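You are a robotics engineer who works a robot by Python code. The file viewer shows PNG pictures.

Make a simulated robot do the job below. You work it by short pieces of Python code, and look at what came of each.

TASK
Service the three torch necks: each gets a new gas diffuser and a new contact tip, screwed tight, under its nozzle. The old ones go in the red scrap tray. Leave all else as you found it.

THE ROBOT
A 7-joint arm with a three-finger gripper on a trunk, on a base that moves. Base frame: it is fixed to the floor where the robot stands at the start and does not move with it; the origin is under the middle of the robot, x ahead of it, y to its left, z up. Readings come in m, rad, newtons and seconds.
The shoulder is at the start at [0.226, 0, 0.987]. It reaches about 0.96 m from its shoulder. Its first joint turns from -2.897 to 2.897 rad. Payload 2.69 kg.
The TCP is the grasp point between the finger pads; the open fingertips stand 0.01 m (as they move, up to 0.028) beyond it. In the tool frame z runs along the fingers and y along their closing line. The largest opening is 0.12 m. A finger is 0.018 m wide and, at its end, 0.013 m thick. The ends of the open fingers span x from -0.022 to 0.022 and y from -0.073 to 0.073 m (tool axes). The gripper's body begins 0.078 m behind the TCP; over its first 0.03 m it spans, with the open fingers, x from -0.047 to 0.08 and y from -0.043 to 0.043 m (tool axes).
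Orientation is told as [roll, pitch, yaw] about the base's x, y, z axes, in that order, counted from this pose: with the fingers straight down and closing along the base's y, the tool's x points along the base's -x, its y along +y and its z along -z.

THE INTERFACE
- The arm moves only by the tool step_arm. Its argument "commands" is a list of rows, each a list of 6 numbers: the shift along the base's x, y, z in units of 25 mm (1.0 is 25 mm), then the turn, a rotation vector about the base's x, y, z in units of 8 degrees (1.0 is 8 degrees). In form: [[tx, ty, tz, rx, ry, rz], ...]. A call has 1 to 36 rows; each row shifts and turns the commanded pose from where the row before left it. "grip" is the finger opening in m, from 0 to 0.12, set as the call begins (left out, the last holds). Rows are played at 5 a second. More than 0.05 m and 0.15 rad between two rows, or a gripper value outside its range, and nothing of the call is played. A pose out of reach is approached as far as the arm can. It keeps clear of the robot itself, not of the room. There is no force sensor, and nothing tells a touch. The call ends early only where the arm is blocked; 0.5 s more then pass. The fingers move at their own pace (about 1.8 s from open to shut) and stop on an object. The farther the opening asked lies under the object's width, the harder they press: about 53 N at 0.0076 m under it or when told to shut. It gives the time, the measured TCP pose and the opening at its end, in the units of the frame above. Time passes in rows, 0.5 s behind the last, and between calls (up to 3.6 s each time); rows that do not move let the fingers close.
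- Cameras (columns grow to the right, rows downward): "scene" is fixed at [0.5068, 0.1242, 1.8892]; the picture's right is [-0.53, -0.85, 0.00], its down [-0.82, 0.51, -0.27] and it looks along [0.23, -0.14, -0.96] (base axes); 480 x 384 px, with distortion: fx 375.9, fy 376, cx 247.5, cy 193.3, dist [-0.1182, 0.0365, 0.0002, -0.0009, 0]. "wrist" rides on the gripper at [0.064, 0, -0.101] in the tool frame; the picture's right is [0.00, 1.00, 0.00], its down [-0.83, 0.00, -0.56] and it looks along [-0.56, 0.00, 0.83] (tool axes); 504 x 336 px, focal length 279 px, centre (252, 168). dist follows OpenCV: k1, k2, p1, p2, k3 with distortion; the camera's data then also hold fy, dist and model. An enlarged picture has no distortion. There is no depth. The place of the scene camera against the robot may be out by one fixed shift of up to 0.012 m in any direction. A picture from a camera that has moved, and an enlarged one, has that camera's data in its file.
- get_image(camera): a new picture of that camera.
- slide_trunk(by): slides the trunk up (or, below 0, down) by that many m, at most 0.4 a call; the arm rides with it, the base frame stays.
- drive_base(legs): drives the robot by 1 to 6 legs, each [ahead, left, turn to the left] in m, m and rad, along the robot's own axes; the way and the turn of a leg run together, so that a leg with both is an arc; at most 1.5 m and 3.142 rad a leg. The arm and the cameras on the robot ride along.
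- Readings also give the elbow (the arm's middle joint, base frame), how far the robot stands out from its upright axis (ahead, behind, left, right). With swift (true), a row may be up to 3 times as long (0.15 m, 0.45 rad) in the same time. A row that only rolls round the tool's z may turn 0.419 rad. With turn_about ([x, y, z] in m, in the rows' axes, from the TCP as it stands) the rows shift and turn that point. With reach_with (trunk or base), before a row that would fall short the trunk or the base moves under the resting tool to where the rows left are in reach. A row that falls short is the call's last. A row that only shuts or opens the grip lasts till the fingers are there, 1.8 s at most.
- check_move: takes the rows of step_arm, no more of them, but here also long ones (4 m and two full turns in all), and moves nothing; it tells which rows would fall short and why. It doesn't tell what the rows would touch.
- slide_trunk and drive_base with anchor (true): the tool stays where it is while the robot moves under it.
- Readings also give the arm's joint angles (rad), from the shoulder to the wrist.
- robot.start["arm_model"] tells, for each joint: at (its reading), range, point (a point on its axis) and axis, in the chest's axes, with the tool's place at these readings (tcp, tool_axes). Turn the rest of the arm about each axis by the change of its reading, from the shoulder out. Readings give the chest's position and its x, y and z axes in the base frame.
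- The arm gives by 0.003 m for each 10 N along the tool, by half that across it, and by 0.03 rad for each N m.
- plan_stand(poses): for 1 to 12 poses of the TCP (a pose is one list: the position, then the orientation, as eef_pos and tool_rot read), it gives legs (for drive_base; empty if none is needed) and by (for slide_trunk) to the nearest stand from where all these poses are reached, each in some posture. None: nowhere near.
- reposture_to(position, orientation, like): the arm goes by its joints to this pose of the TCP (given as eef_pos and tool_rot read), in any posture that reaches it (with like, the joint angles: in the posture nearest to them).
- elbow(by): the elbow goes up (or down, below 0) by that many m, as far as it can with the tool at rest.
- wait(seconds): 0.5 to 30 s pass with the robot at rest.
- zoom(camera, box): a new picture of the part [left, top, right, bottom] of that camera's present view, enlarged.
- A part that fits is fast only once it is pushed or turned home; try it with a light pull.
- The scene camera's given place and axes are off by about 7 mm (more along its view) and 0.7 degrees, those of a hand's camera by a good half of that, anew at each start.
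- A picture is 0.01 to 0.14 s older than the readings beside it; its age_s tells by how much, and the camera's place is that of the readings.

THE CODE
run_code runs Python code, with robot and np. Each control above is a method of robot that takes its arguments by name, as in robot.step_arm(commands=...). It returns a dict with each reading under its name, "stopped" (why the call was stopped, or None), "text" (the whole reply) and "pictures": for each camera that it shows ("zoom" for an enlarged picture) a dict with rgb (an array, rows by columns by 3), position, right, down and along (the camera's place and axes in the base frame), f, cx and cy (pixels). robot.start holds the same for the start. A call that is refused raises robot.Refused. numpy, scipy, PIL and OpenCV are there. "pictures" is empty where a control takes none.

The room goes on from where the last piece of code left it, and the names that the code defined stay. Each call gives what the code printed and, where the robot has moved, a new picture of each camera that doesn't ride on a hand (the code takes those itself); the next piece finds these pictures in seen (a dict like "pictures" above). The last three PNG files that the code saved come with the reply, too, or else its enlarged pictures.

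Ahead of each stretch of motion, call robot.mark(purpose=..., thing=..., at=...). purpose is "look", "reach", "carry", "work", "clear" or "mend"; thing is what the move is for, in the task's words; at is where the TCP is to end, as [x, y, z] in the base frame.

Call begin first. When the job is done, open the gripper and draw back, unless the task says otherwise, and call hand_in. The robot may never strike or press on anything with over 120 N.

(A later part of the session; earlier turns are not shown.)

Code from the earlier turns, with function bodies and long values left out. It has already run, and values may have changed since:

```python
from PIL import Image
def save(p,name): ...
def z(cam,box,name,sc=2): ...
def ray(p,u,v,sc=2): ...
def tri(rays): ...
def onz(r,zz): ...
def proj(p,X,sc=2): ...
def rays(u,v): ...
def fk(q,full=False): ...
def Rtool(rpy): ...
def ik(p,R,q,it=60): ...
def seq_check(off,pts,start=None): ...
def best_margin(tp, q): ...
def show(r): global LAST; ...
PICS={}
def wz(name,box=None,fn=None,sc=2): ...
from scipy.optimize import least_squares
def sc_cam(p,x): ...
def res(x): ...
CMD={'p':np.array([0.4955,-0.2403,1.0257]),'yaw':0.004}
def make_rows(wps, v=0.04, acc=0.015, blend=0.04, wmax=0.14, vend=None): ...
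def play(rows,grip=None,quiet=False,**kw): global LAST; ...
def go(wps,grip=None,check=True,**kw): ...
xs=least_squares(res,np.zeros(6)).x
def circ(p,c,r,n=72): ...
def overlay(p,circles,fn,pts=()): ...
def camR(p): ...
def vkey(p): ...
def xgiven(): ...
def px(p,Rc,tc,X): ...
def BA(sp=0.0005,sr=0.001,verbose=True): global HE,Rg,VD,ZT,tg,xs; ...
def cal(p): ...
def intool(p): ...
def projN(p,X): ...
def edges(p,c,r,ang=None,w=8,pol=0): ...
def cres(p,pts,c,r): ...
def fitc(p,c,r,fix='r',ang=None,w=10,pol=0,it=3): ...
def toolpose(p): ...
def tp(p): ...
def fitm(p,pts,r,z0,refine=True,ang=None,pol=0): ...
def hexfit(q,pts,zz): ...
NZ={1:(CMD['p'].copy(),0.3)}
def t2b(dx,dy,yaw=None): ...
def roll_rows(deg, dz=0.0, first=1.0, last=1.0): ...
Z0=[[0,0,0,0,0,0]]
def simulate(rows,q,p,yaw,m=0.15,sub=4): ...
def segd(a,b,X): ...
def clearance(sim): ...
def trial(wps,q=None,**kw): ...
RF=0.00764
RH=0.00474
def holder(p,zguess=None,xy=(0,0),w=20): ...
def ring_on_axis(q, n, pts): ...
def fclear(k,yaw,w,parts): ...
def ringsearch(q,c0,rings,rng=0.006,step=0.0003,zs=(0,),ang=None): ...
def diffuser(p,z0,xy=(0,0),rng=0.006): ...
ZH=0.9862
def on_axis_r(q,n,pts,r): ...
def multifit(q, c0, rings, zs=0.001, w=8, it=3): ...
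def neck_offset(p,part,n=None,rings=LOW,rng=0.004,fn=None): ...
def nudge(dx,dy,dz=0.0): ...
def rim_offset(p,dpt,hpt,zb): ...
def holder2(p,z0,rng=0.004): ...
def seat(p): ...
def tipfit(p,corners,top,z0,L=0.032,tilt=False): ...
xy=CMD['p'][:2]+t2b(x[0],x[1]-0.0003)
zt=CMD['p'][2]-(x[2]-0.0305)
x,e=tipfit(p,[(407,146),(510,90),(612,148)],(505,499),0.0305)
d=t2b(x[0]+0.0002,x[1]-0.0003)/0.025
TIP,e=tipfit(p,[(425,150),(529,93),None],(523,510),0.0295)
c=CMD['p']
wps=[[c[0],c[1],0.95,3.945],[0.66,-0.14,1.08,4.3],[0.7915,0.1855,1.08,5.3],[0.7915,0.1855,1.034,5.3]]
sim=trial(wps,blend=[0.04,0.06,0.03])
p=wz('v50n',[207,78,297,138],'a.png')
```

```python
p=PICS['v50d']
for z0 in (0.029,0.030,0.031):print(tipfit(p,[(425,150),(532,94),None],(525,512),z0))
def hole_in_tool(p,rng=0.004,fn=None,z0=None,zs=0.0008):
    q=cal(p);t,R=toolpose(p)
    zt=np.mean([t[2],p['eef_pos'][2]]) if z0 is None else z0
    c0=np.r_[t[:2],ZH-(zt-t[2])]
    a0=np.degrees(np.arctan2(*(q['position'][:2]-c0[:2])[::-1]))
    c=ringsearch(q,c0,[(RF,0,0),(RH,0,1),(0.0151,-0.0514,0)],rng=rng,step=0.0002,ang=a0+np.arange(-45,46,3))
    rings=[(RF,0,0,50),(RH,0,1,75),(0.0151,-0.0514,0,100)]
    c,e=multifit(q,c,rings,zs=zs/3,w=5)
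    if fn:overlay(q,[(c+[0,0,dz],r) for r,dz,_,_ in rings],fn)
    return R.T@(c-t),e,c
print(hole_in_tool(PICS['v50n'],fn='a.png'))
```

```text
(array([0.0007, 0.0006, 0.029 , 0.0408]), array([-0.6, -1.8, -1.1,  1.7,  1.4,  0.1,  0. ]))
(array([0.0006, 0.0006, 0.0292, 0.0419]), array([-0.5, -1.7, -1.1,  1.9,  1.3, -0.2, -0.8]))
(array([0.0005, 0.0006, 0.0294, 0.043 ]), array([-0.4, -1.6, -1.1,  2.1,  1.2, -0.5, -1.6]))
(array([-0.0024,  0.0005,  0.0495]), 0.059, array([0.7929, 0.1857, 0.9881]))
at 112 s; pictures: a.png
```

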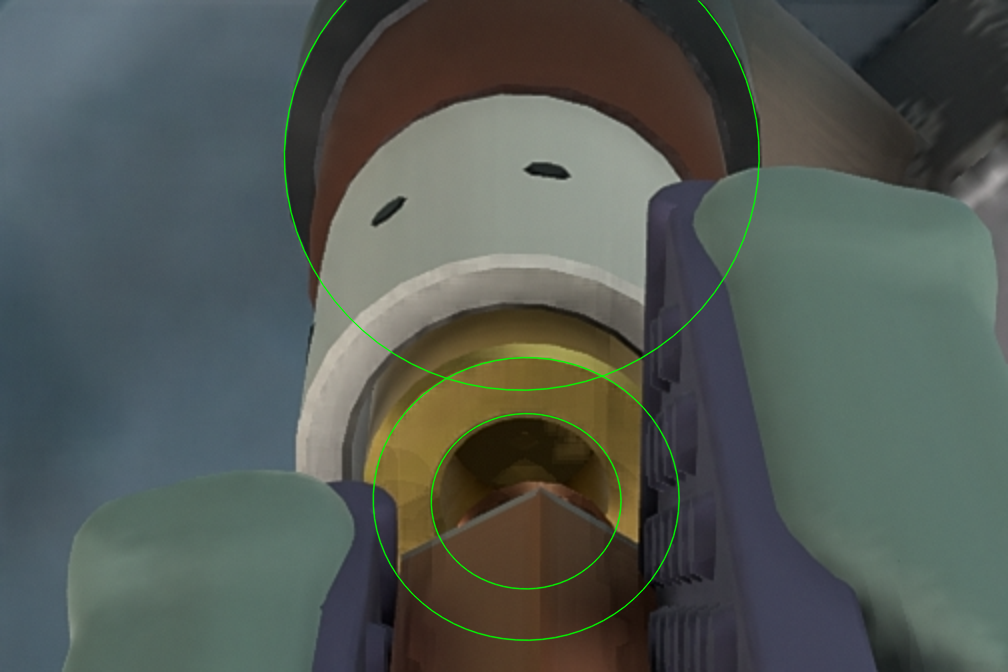

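```python
TIP=np.array([0.0006,0.0006,0.0292])
d=t2b(-0.0028,-0.0001)
r=play([[d[0]*0.6/0.025,d[1]*0.6/0.025,-0.14,0,0,0],[d[0]*0.4/0.025,d[1]*0.4/0.025,-0.14,0,0,0],[0,0,-0.09,0,0,0],[0,0,-0.04,0,0,0]])
p=wz('v51n',[207,76,297,136],'b.png');print(tp(p))
print(hole_in_tool(p,fn='a.png'))
```

```text
t 113.0 cmd [0.793  0.1831 1.0237] 5.3 err mm [-0.6  1.4  1.8] rp [0.0, 0.003] dyaw -0.003 grip 0.0117 q [-1.306, 1.948, 1.246, 1.82, 1.117, 1.772, -2.773]
(array([0.7938, 0.1848, 1.0259]), array([ 0.0015,  0.004 , -0.9853]))
(array([0.0012, 0.0004, 0.0424]), 0.091, array([0.7934, 0.1862, 0.9835]))
at 113 s; pictures: scene, b.png, a.png
```

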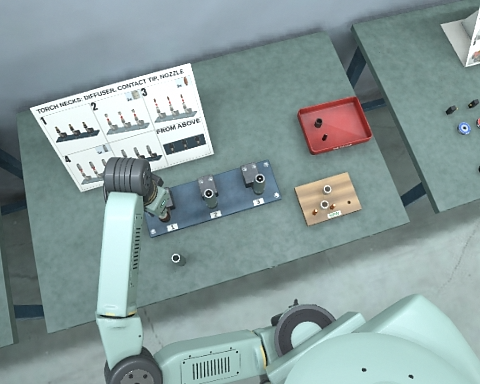

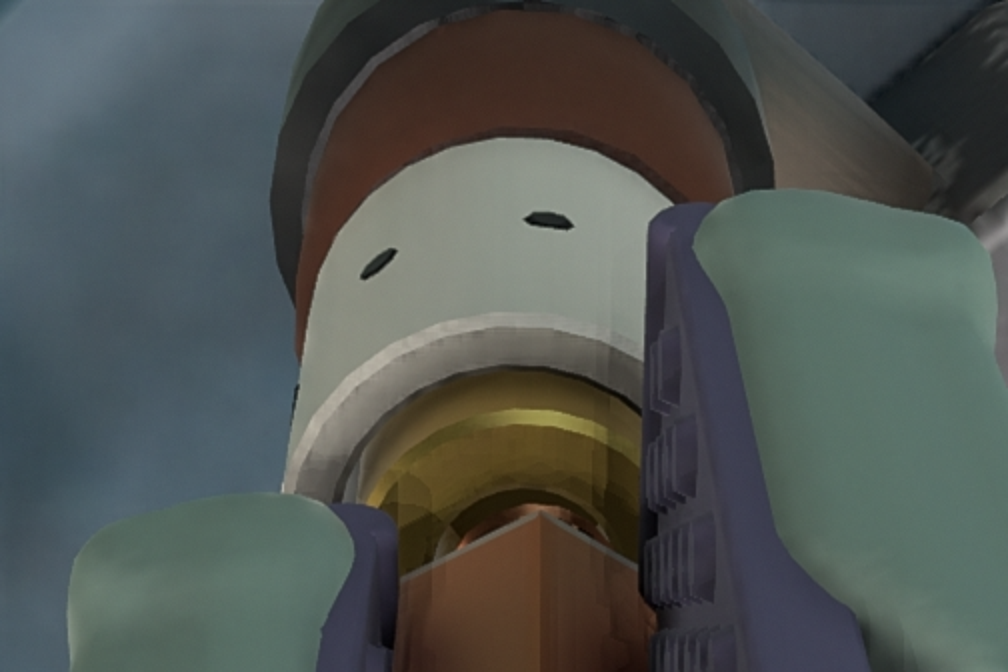

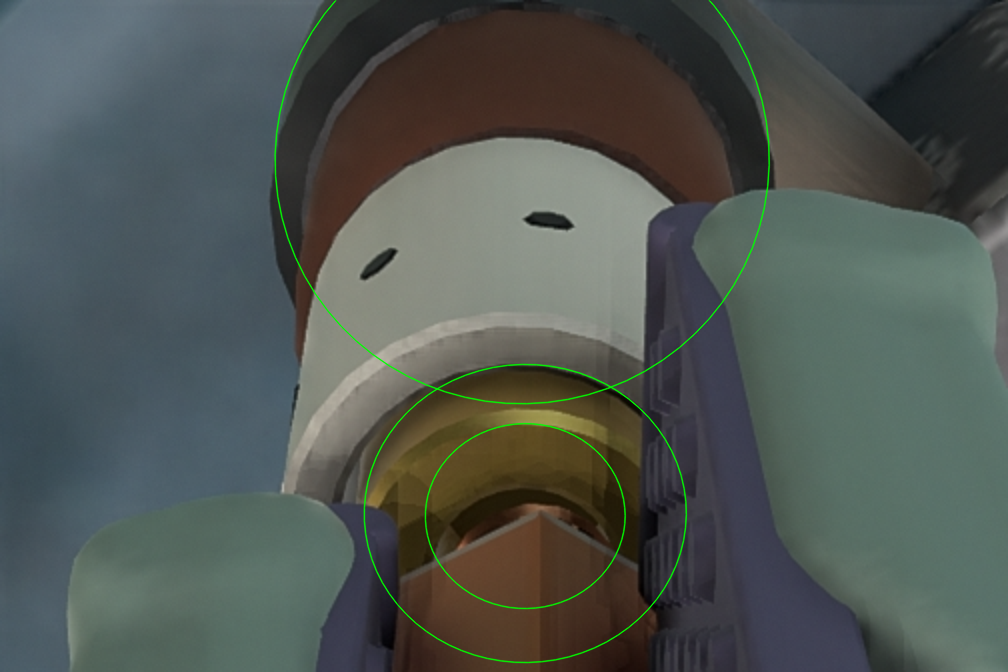

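```python
def hole_manual(p,hole,flat,z0,collar=None):
    qt=intool(p)
    def f(x):
        o=[cres(qt,np.array(hole,float),x,RH)*1e4,cres(qt,np.array(flat,float),x,RF)*1e4,[(x[2]-z0)/0.0007]]
        return np.concatenate(o)
    s=least_squares(f,[0,0,z0],x_scale=1e-3);return s.x,np.round(s.fun,1)
p=PICS['v51n']
print(hole_manual(p,[(530,489),(470,510),(590,508),(440,548)],[(525,424),(440,448),(610,444)],0.0394))
qt=intool(p)
print('stub near edge',[onz(ray(qt,537,504),zz) for zz in (0.036,0.037,0.038)], 'left',onz(ray(qt,460,545),0.036))
im=Image.fromarray(p['rgb']).crop((180,190,340,296)).resize((1280,848),Image.BICUBIC);Image.fromarray((255*(np.array(im)/255.)**0.7).astype(np.uint8)).save('a.png')
```

```text
(array([-0.0005,  0.0007,  0.039 ]), array([-1.1, -1.4, -1.9, -1.4,  1.8,  2.3,  0.6, -0.5]))
stub near edge [array([0.0047, 0.0009, 0.036 ]), array([0.0043, 0.0009, 0.037 ]), array([0.0038, 0.0009, 0.038 ])] left [ 0.0027 -0.0026  0.036 ]
at 113 s; pictures: a.png
```

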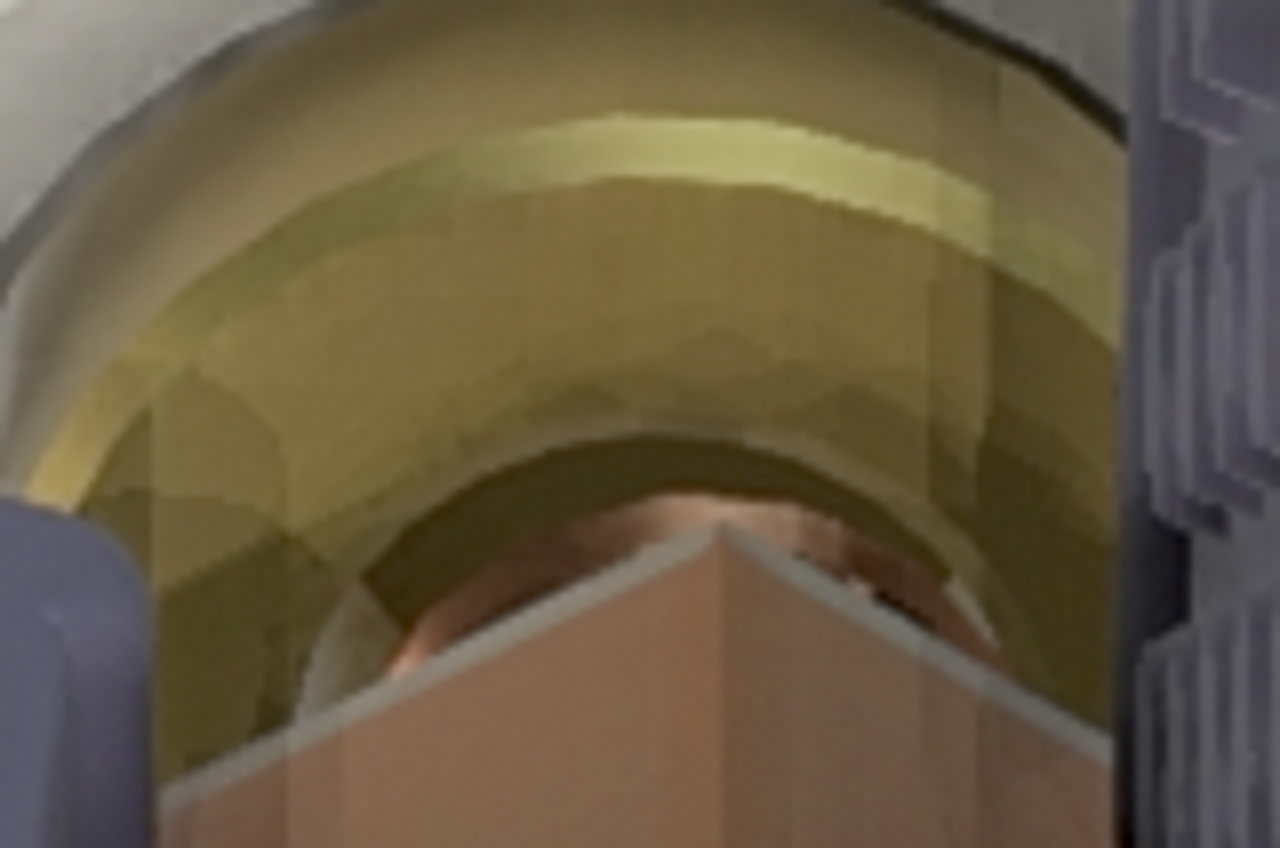

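```python
robot.mark(purpose='work',thing='new contact tip',at=[CMD['p'][0],CMD['p'][1],1.018])
d=t2b(-0.0009,-0.0001)/0.025
r=play([[d[0],d[1],-0.02,0,0,0],[0,0,-0.06,0,0,0],[0,0,-0.07,0,0,0],[0,0,-0.06,0,0,0]])
p=wz('v52n',[207,84,297,144],'a.png');print(tp(p))
```

```text
t 114.0 cmd [0.7934 0.1823 1.0185] 5.3 err mm [-1.1  2.3  3.7] rp [-0.003, 0.008] dyaw -0.004 grip 0.0117 q [-1.302, 1.948, 1.253, 1.822, 1.121, 1.77, -2.777]
(array([0.792 , 0.1836, 1.022 ]), array([-0.0016,  0.0076, -0.9851]))
at 114 s; pictures: scene, a.png
```

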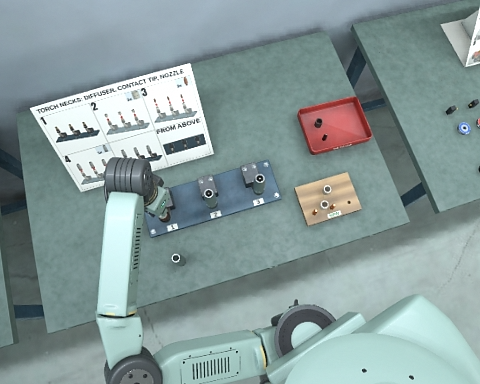

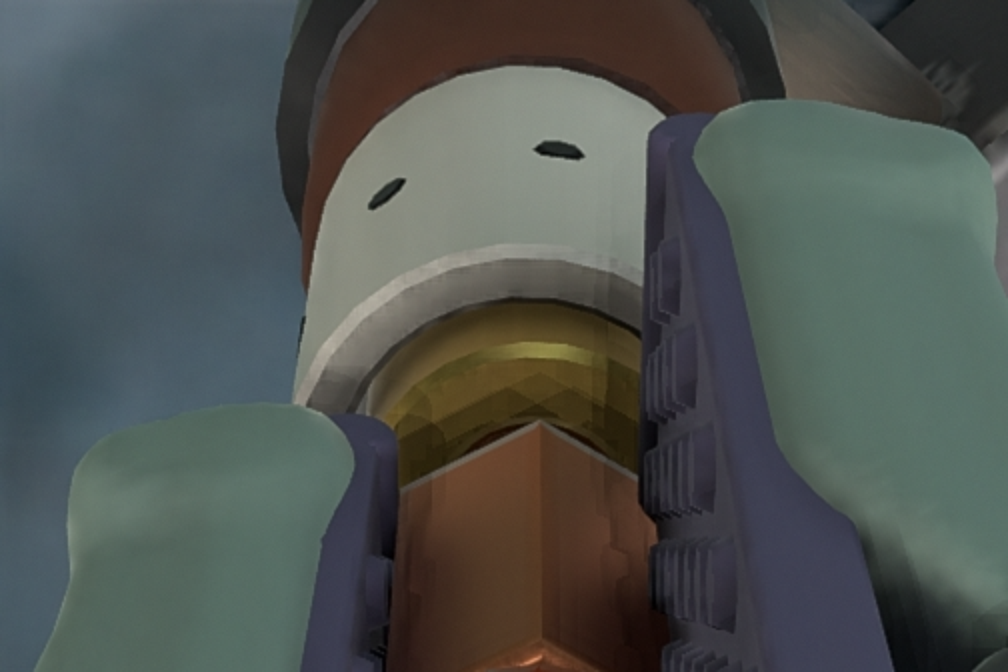

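```python
r=play([[0,0.01,0,0,0,-1]]*4)
p=wz('v53n',[207,84,297,144],'a.png');print(tp(p))
```

```text
t 115.2 cmd [0.7934 0.1833 1.0185] 4.741 err mm [-1.5 -0.3  3. ] rp [-0.005, 0.007] dyaw 0.003 grip 0.0117 q [-1.279, 1.881, 1.206, 1.826, 1.168, 1.833, -2.253]
(array([0.7919, 0.1849, 1.0225]), array([-0.0048,  0.0067, -1.5411]))
at 115 s; pictures: scene, a.png
```

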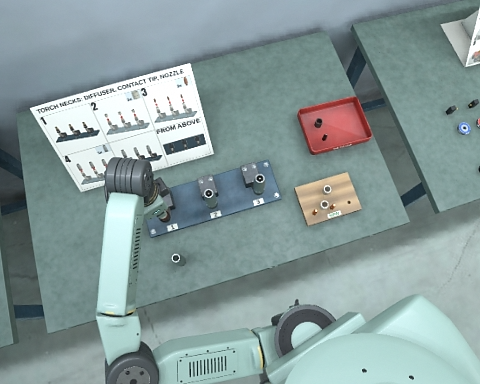

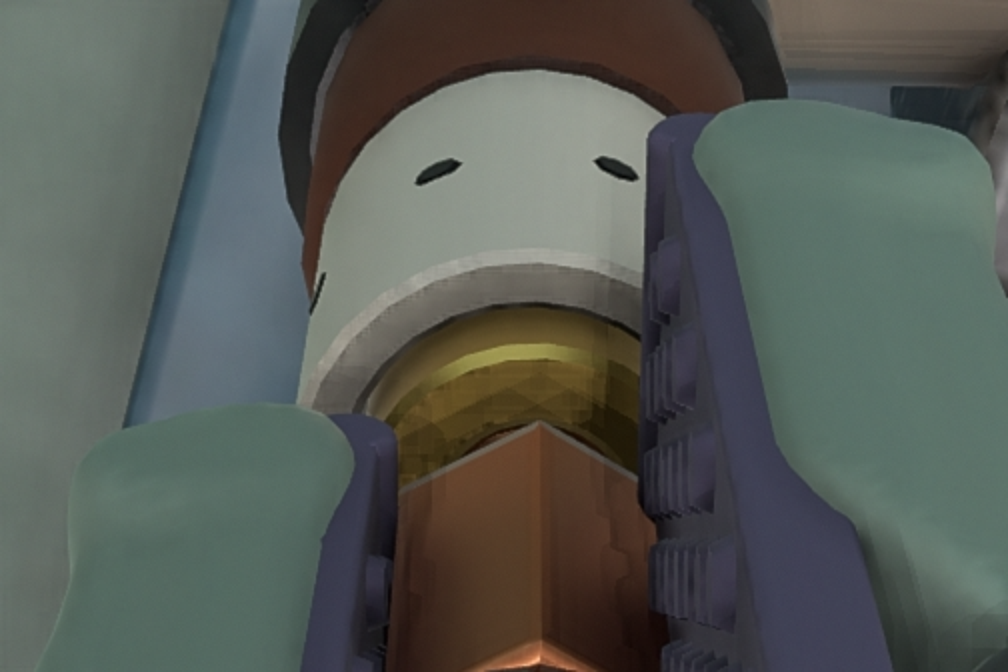

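```python
rows=roll_rows(-282);rows[0][1]=0.04
r=play(rows)
p=wz('v54n',[207,84,297,144],'a.png');print(tp(p))
```

```text
t 118.3 cmd [0.7934 0.1843 1.0185] -0.18 err mm [-2.3  0.5  2.8] rp [0.003, -0.002] dyaw -0.002 grip 0.0107 q [-1.286, 1.874, 1.204, 1.833, 1.173, 1.826, 2.672]
(array([0.7919, 0.1833, 1.0206]), array([ 0.0016, -0.0024, -0.1824]))
at 118 s; pictures: scene, a.png
```

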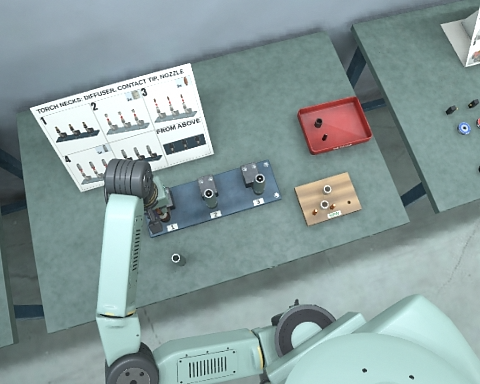

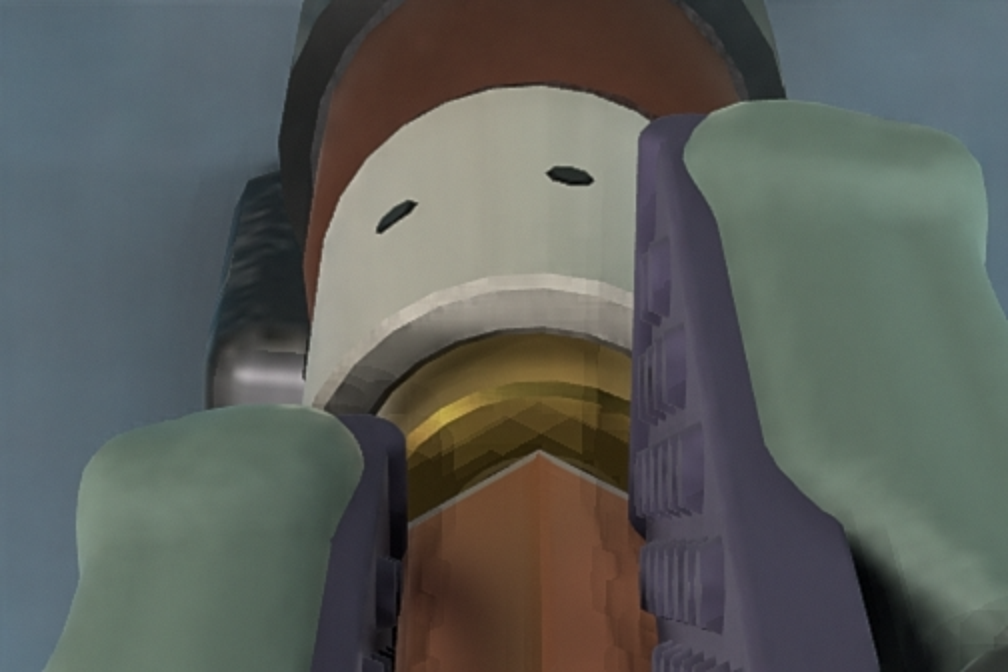

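```python
def stroke(back,fwd,dz_back=0.0,dz_fwd=0.0,dxy=(0,0),name=None,fn=None,last=1.0):
    rows=Z0+roll_rows(back,dz=dz_back);rows[1][0]=dxy[0]/0.025;rows[1][1]=dxy[1]/0.025
    r=play(rows,grip=0.024)
    if r['stopped']:return r
    if name: p=wz(name+'o',[207,84,297,144]);print('  open',tp(p)[0])
    r=play(Z0*2,grip=0.0,quiet=True)
    r=play(roll_rows(fwd,dz=dz_fwd,last=last))
    if name: p=wz(name,[207,84,297,144],fn);print('  end',tp(p)[0])
    return r
r=stroke(300,-300,dz_back=0.0005,dz_fwd=-0.001,name='v55',fn='a.png')
r=stroke(300,-300,dz_back=0.0,dz_fwd=-0.001,name='v56',fn='b.png')
Image.fromarray(PICS['v56o']['rgb']).resize((1008,672),Image.BICUBIC).save('c.png')
```

```text
t 122.1 cmd [0.7934 0.1843 1.019 ] 5.056 err mm [ 0.5  1.  -0.1] rp [0.001, 0.001] dyaw 0.007 grip 0.0244 q [-1.325, 1.988, 1.285, 1.827, 1.091, 1.717, -2.515]
  open [0.7944 0.1857 1.0193]
t 126.6 cmd [0.7934 0.1843 1.018 ] -0.18 err mm [-0.6  0.7 -0.5] rp [0.003, -0.003] dyaw 0.005 grip 0.0107 q [-1.269, 1.834, 1.182, 1.836, 1.204, 1.861, 2.648]
  end [0.7934 0.1844 1.0183]
t 130.6 cmd [0.7934 0.1843 1.018 ] 5.056 err mm [-0.4  1.4  0.2] rp [0.004, -0.001] dyaw -0.0 grip 0.0236 q [-1.328, 1.988, 1.29, 1.834, 1.093, 1.709, -2.51]
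  open [0.7942 0.1853 1.0171]
t 134.9 cmd [0.7934 0.1843 1.017 ] -0.18 err mm [-1.8  0.7 -0.4] rp [0.0, 0.001] dyaw 0.002 grip 0.0095 q [-1.274, 1.847, 1.192, 1.833, 1.19, 1.85, 2.658]
  end [0.7926 0.1856 1.0185]
at 135 s; pictures: scene, a.png, b.png, c.png
```

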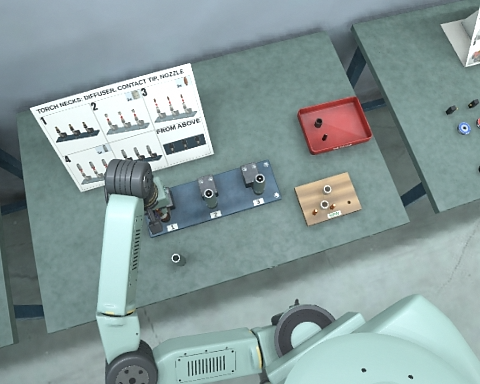

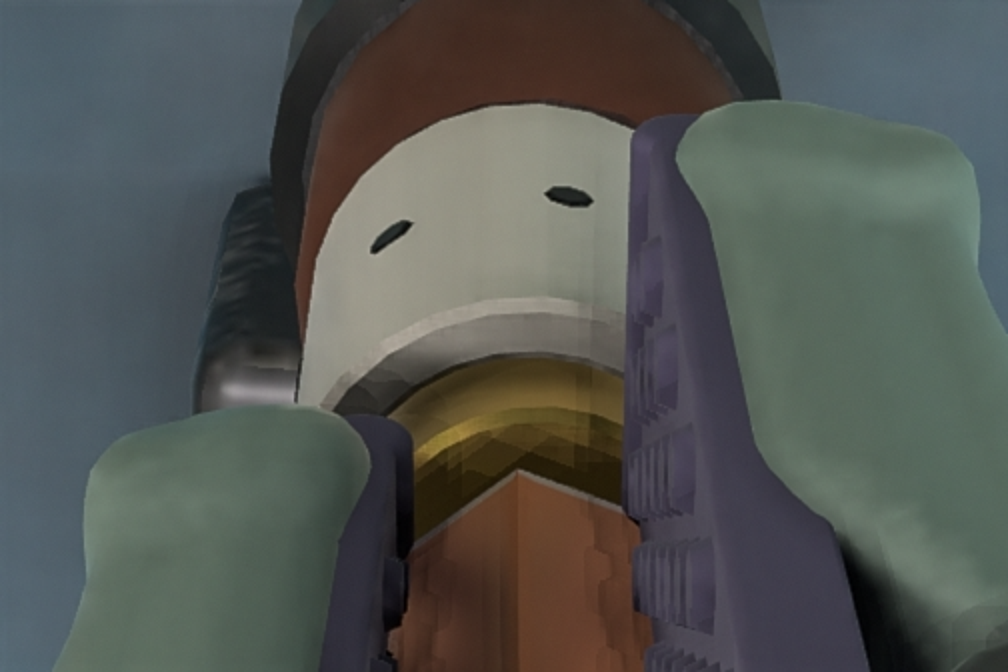

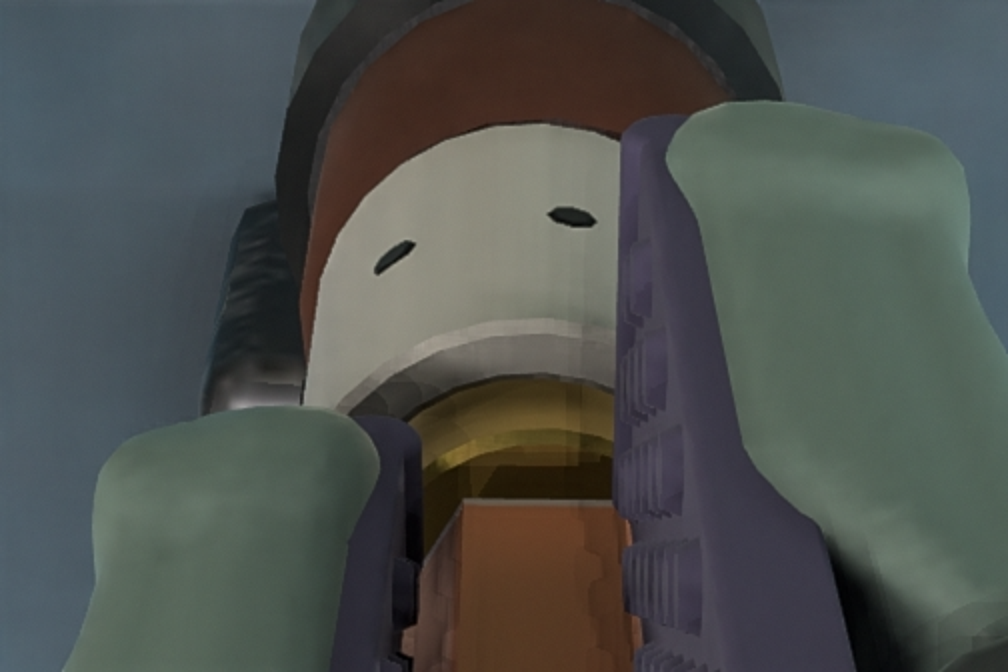

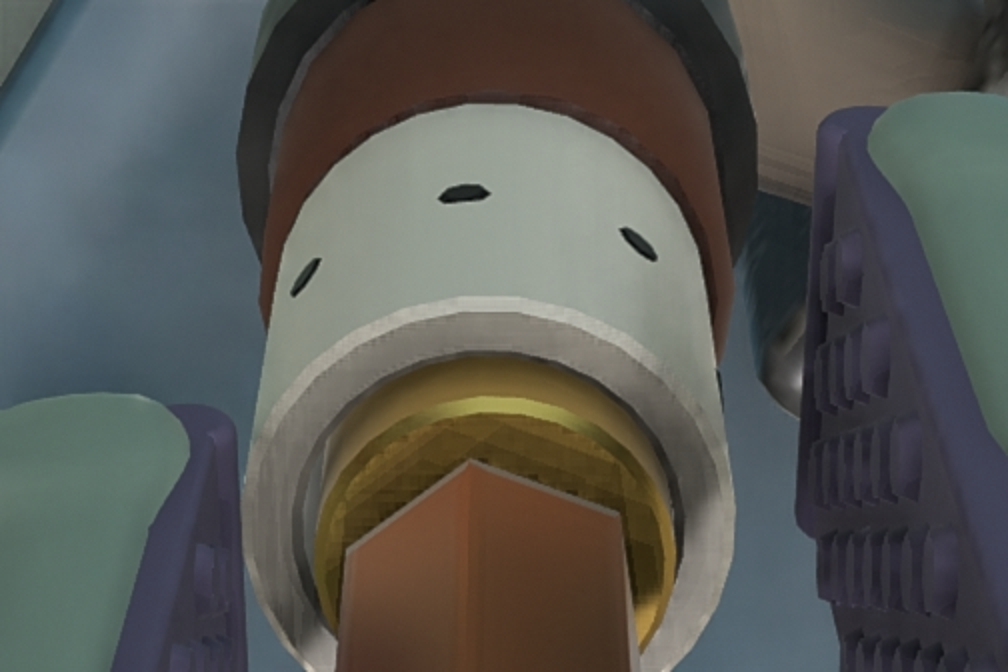

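```python
def regrip_open(back,dz=0.0,dxy=(0,0),name='o',fn=None):
    rows=Z0+roll_rows(back,dz=dz);rows[1][0]=dxy[0]/0.025;rows[1][1]=dxy[1]/0.025
    r=play(rows,grip=0.024);p=wz(name,[207,94,297,154],fn);print('  open',tp(p)[0]);return r
def grip_turn(fwd,dz=0.0,name='e',fn=None,last=1.0):
    r=play(Z0*3,grip=0.0)
    r=play(roll_rows(fwd,dz=dz,last=last));p=wz(name,[207,94,297,154],fn);print('  end',tp(p)[0]);return r
r=regrip_open(270,dxy=(-0.0003,0.0003),name='v57o',fn='a.png')
r=grip_turn(-280,dz=-0.0007,name='v57',fn='b.png')
```

```text
t 138.6 cmd [0.7931 0.1846 1.017 ] 4.532 err mm [-1.2 -0.6  0.6] rp [0.002, 0.002] dyaw 0.007 grip 0.0241 q [-1.323, 1.983, 1.285, 1.833, 1.096, 1.716, -1.998]
  open [0.7944 0.1831 1.0177]
t 139.9 cmd [0.7931 0.1846 1.017 ] 4.532 err mm [-2.2  0.7 -0.2] rp [-0.005, 0.0] dyaw 0.002 grip 0.0114 q [-1.325, 1.983, 1.285, 1.834, 1.093, 1.721, -1.993]
t 143.1 cmd [0.7931 0.1846 1.0163] -0.355 err mm [-2.   1.5  0.8] rp [-0.001, 0.002] dyaw 0.004 grip 0.0109 q [-1.269, 1.827, 1.18, 1.836, 1.204, 1.868, 2.824]
  end [0.7923 0.1837 1.0178]
at 143 s; pictures: scene, a.png, b.png
```

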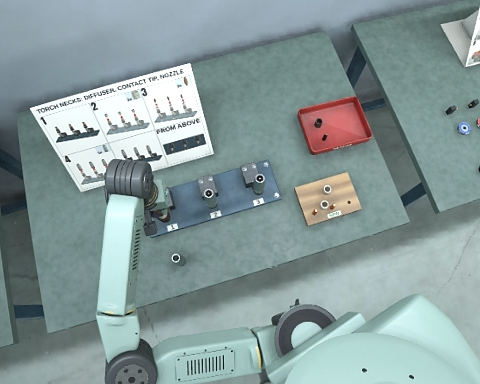

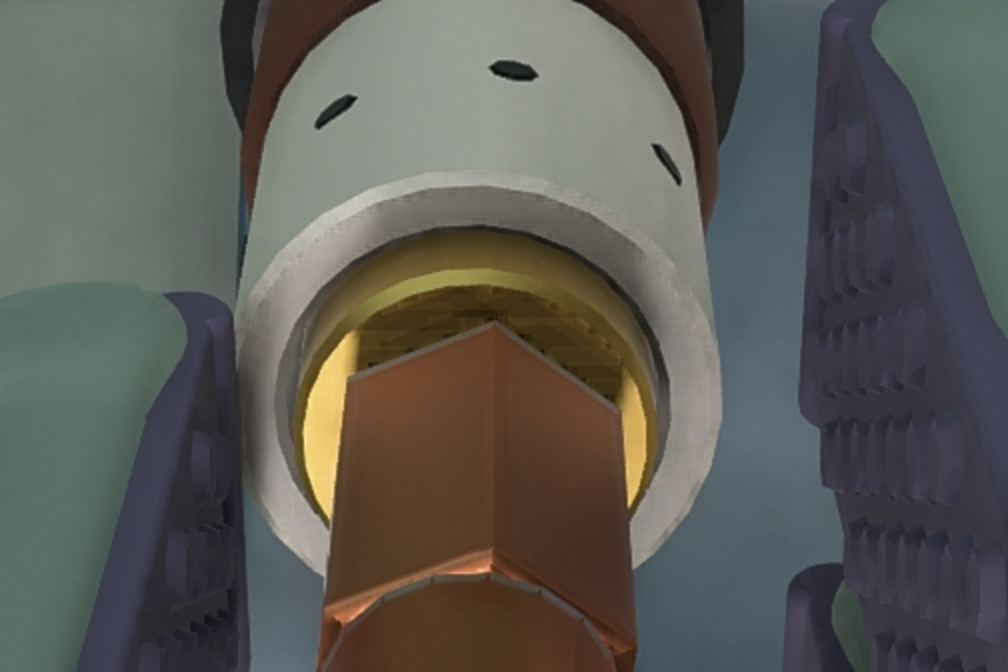

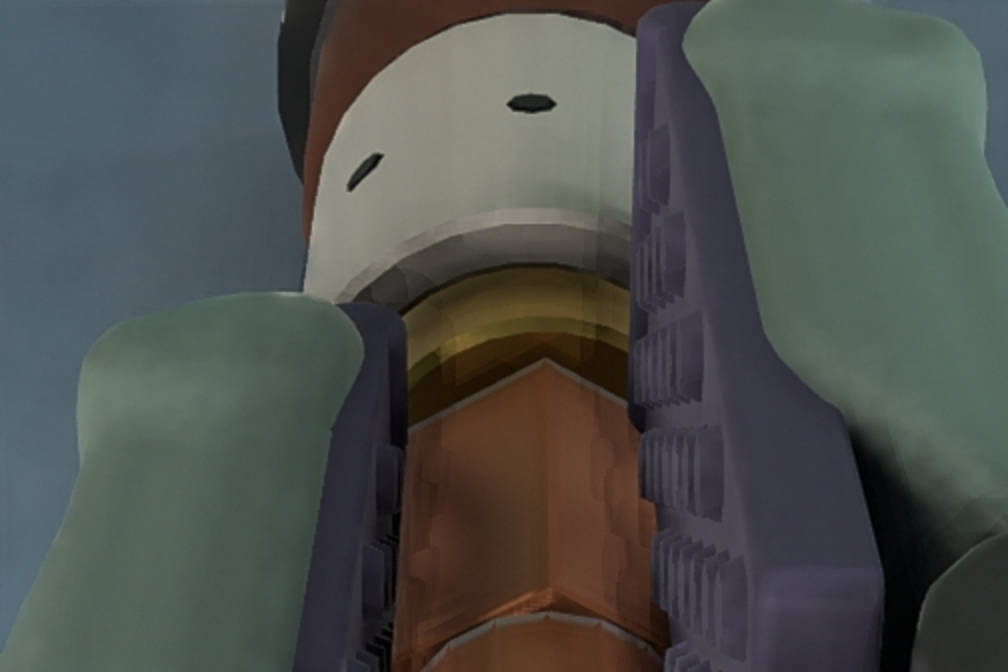

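```python
r=regrip_open(300,dz=0.0,name='v58o',fn='a.png')
r=grip_turn(-200,dz=-0.0006,name='v58',fn='b.png')
```

```text
t 146.9 cmd [0.7931 0.1846 1.0163] 4.881 err mm [ 0.3 -1.1  1.6] rp [0.001, 0.002] dyaw 0.003 grip 0.0244 q [-1.323, 1.984, 1.286, 1.834, 1.096, 1.716, -2.346]
  open [0.7947 0.1838 1.0169]
t 148.7 cmd [0.7931 0.1846 1.0163] 4.881 err mm [-1.3 -0.6  1.1] rp [-0.001, 0.002] dyaw 0.005 grip 0.0118 q [-1.323, 1.984, 1.286, 1.834, 1.091, 1.717, -2.346]
t 151.2 cmd [0.7931 0.1846 1.0157] 1.39 err mm [-0.2  1.9  2.5] rp [-0.001, -0.003] dyaw 0.006 grip 0.0108 q [-1.285, 1.871, 1.213, 1.834, 1.18, 1.82, 1.096]
  end [0.7927 0.1849 1.0169]
at 151 s; pictures: scene, a.png, b.png
```

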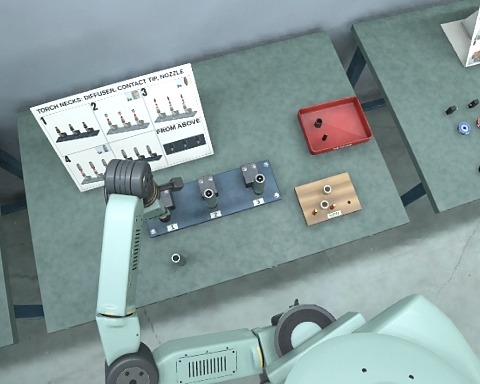

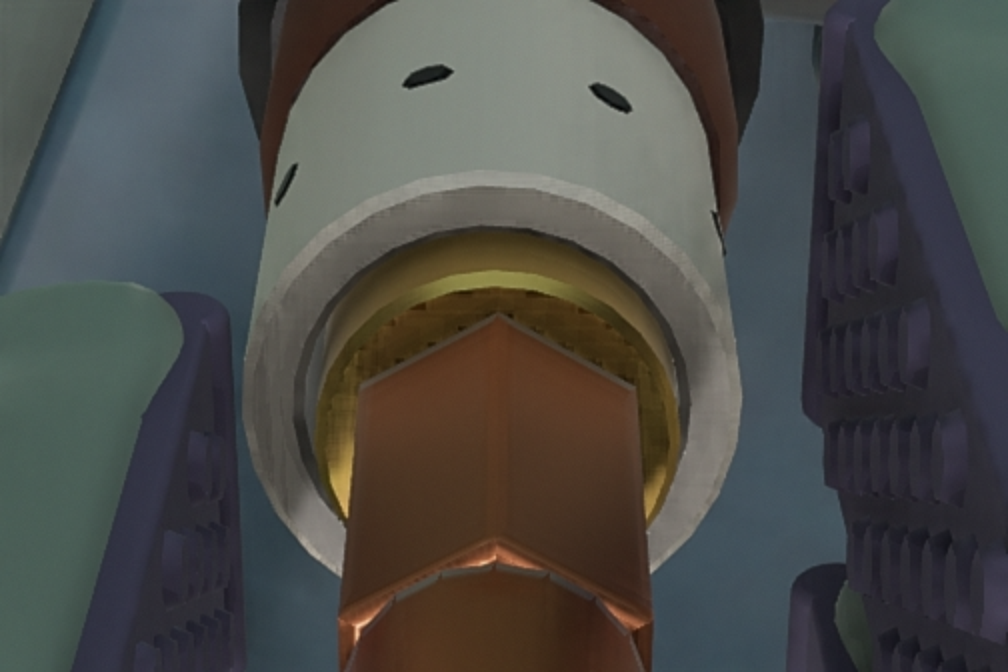

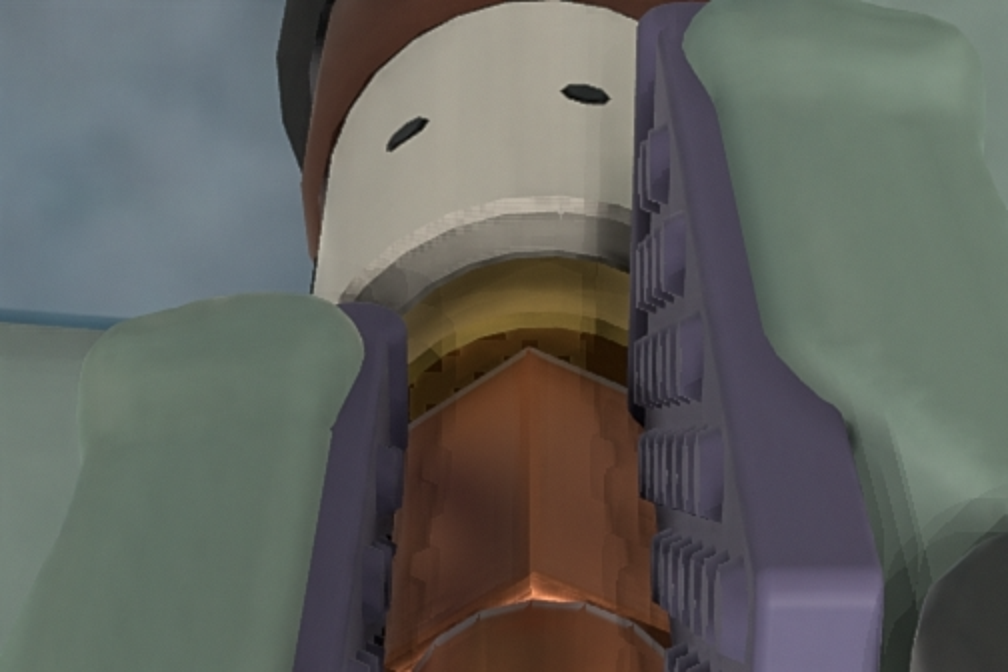

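```python
ims=[]
for i in range(4):
    r=play([[0,0,0,0,0,-1.5]]*2)
    p=wz('v59_%d'%i,[227,112,287,152]);ims.append(p['rgb'])
    dy=(r['tool_rot'][2]-CMD['yaw']+np.pi)%(2*np.pi)-np.pi
    if dy>0.014 or r['stopped']:break
while len(ims)<4:ims.append(ims[-1]*0)
Image.fromarray(np.vstack([np.hstack(ims[:2]),np.hstack(ims[2:])])).save('a.png')
```

```text
t 152.0 cmd [0.7931 0.1846 1.0157] 0.972 err mm [-0.2  1.5  2.5] rp [-0.001, 0.0] dyaw 0.003 grip 0.0108 q [-1.285, 1.876, 1.213, 1.829, 1.173, 1.822, 1.52]
t 152.7 cmd [0.7931 0.1846 1.0157] 0.553 err mm [-1.   1.   1.2] rp [0.0, 0.001] dyaw 0.005 grip 0.0108 q [-1.286, 1.874, 1.213, 1.833, 1.173, 1.819, 1.937]
t 153.5 cmd [0.7931 0.1846 1.0157] 0.134 err mm [-1.4  0.8  1.2] rp [0.0, 0.0] dyaw 0.003 grip 0.0108 q [-1.286, 1.876, 1.213, 1.833, 1.171, 1.819, 2.354]
t 154.2 cmd [0.7931 0.1846 1.0157] -0.285 err mm [-0.8  0.6  2. ] rp [-0.001, -0.001] dyaw 0.005 grip 0.0099 q [-1.278, 1.848, 1.196, 1.834, 1.189, 1.843, 2.763]
at 154 s; pictures: scene, a.png
```

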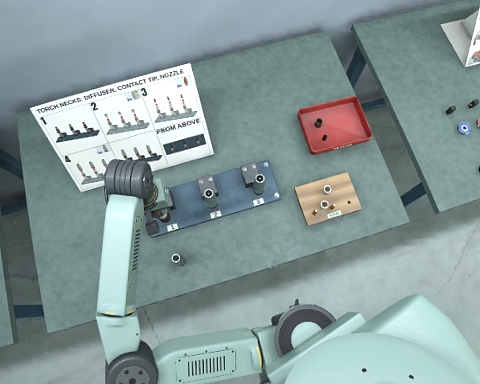

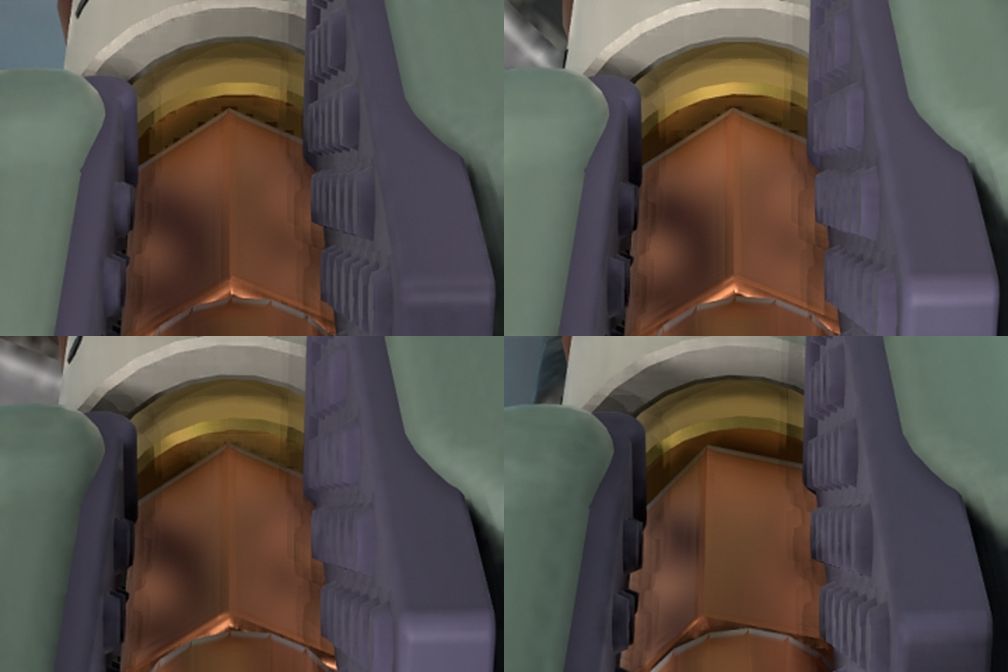

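```python
r=regrip_open(80,dz=0.0,name='v60o',fn='a.png')
p=wz('v60z',[222,112,282,152],'b.png')
```

```text
t 156.3 cmd [0.7931 0.1846 1.0157] 1.111 err mm [-0.1  0.8  0.5] rp [0.004, 0.0] dyaw 0.004 grip 0.0235 q [-1.325, 1.991, 1.295, 1.831, 1.087, 1.709, 1.431]
  open [0.7939 0.1851 1.0155]
at 156 s; pictures: scene, a.png, b.png
```

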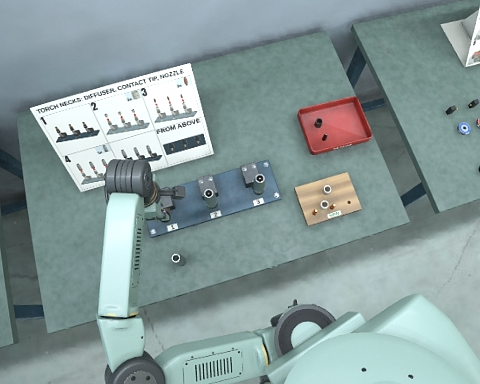

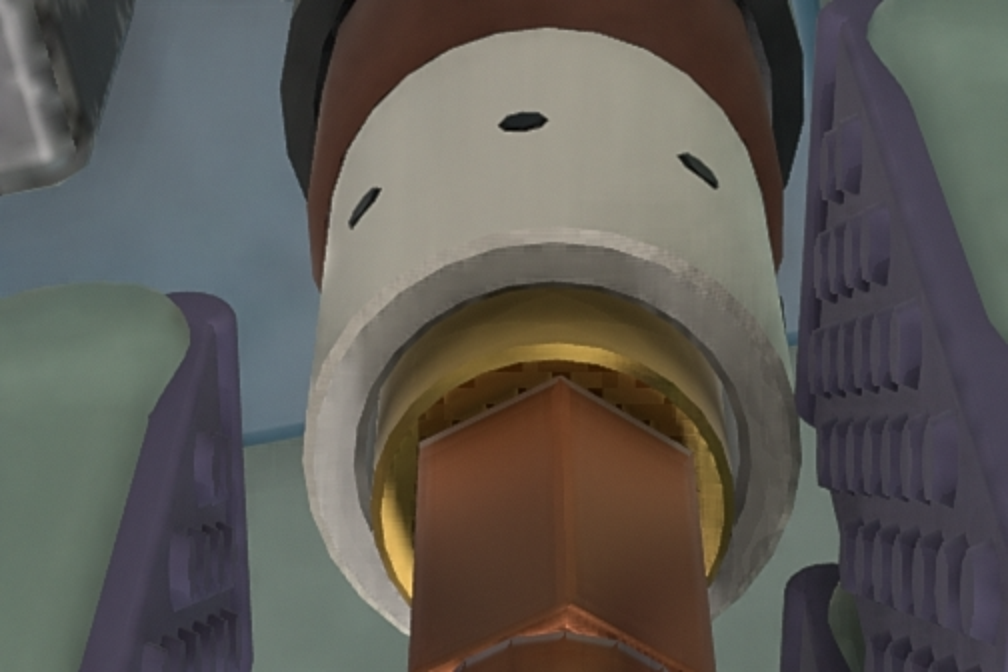

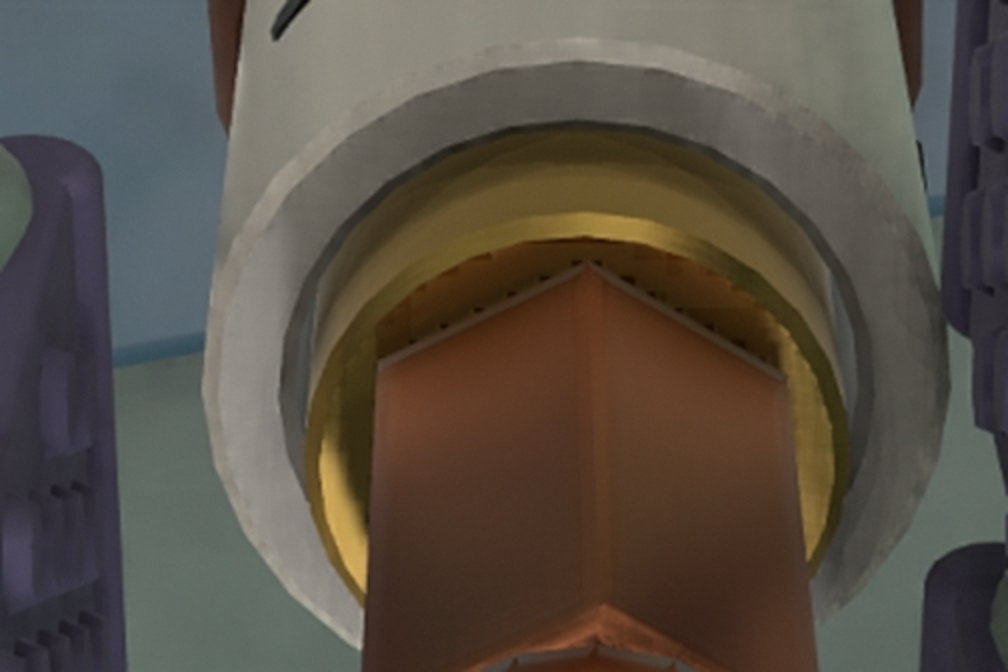

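```python
print('hex before',hexfit(cal(PICS['v60z']),[(378,365),(588,260),(786,378)],0.9862))
d=t2b(-0.0008,0.0006)/0.025
r=play([[d[0],d[1],0.02,0,0,0]]+Z0*2,grip=0.0)
def tighten(n,step=1.5,tag='t'):
    ims=[]
    for i in range(n):
        r=play([[0,0,0,0,0,-step/2]]*2)
        p=wz('%s_%d'%(tag,i),[227,112,287,152]);ims.append(p['rgb'])
        if r['stopped']:break
    while len(ims)%2:ims.append(ims[-1]*0)
    Image.fromarray(np.vstack([np.hstack(ims[i:i+2]) for i in range(0,len(ims),2)])).save('a.png')
tighten(4,tag='v61')
```

```text
hex before (array([0.7935, 0.1882]), np.float64(0.006950087332172824), np.float64(0.035148108610540074), np.float64(0.0047))
t 157.4 cmd [0.7929 0.1856 1.0162] 1.111 err mm [-0.1  0.9  1.3] rp [0.003, 0.0] dyaw 0.003 grip 0.0112 q [-1.325, 1.993, 1.293, 1.827, 1.087, 1.712, 1.436]
t 158.2 cmd [0.7929 0.1856 1.0162] 0.902 err mm [-0.4  0.6  1.2] rp [0.001, -0.002] dyaw 0.003 grip 0.0112 q [-1.316, 1.96, 1.269, 1.833, 1.115, 1.742, 1.623]
t 158.9 cmd [0.7929 0.1856 1.0162] 0.692 err mm [-0.5  0.4  1.1] rp [-0.007, 0.0] dyaw 0.002 grip 0.0097 q [-1.307, 1.923, 1.244, 1.833, 1.136, 1.77, 1.82]
t 159.6 cmd [0.7929 0.1856 1.0162] 0.483 err mm [-0.8 -1.2  0.6] rp [-0.006, -0.001] dyaw 0.018 grip 0.009 q [-1.297, 1.894, 1.223, 1.833, 1.155, 1.798, 2.004]
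t 160.3 cmd [0.7929 0.1856 1.0162] 0.273 err mm [-1.8 -1.2 -0.4] rp [-0.006, -0.002] dyaw 0.008 grip 0.0103 q [-1.286, 1.862, 1.201, 1.836, 1.178, 1.827, 2.204]
at 160 s; pictures: scene, a.png
```

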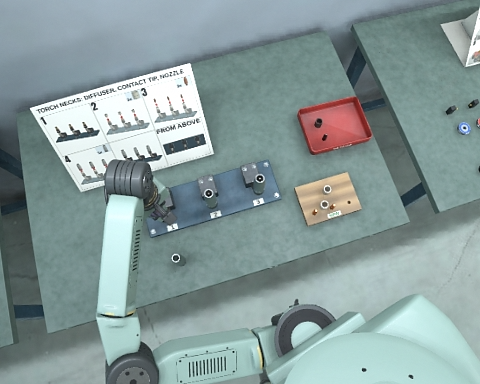

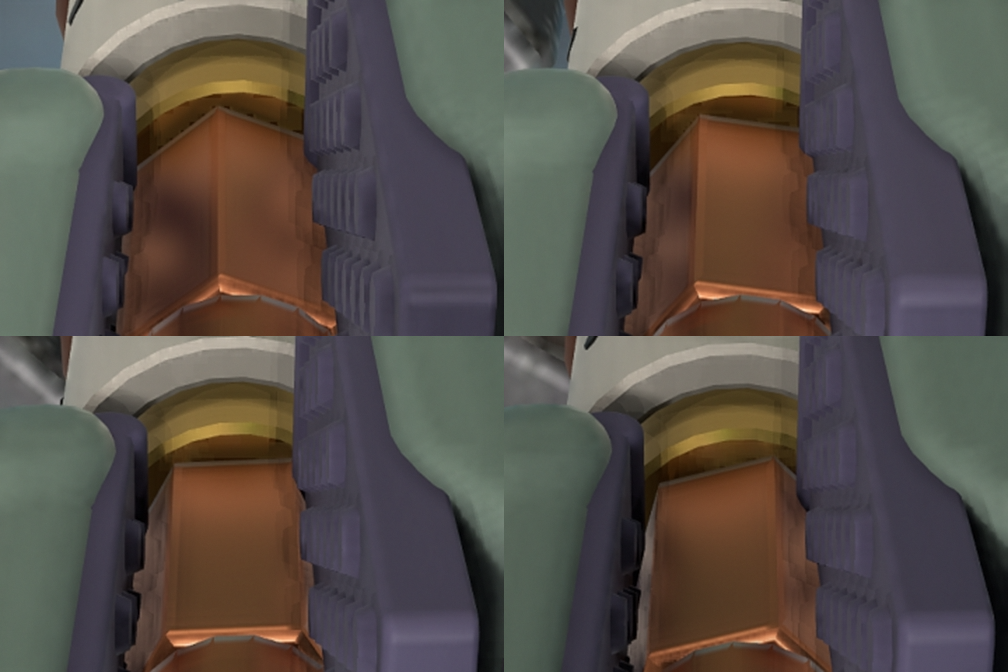

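```python
robot.mark(purpose='clear',thing='new contact tip',at=list(CMD['p']+[0,0,0.05]))
r=play(Z0,grip=0.046)
p=wz('v62z',[222,112,282,152],'a.png');print(tp(p))
S7=z('scene',[152,238,202,278],'b.png');qs=sc_cam(S7,xs)
c=ringsearch(qs,np.array([0.688,0.215,0.902]),[(0.0109,0,-1),(0.00885,0,1)],rng=0.01,step=0.0005);print(fitc(qs,c,0.0109,'xy',w=5,pol=-1),NZ)
```

```text
t 161.2 cmd [0.7929 0.1856 1.0162] 0.273 err mm [ 0.2 -1.1  0.2] rp [0.002, 0.003] dyaw -0.0 grip 0.0457 q [-1.279, 1.864, 1.206, 1.831, 1.178, 1.833, 2.213]
(array([0.7927, 0.1841, 1.0151]), array([0.0026, 0.0053, 0.2733]))
(array([0.6879, 0.2162, 0.902 ]), 0.0109, 0.05) {1: (array([0.688 , 0.215 , 0.8603]), 0.3)}
at 161 s; pictures: scene, a.png, b.png
```

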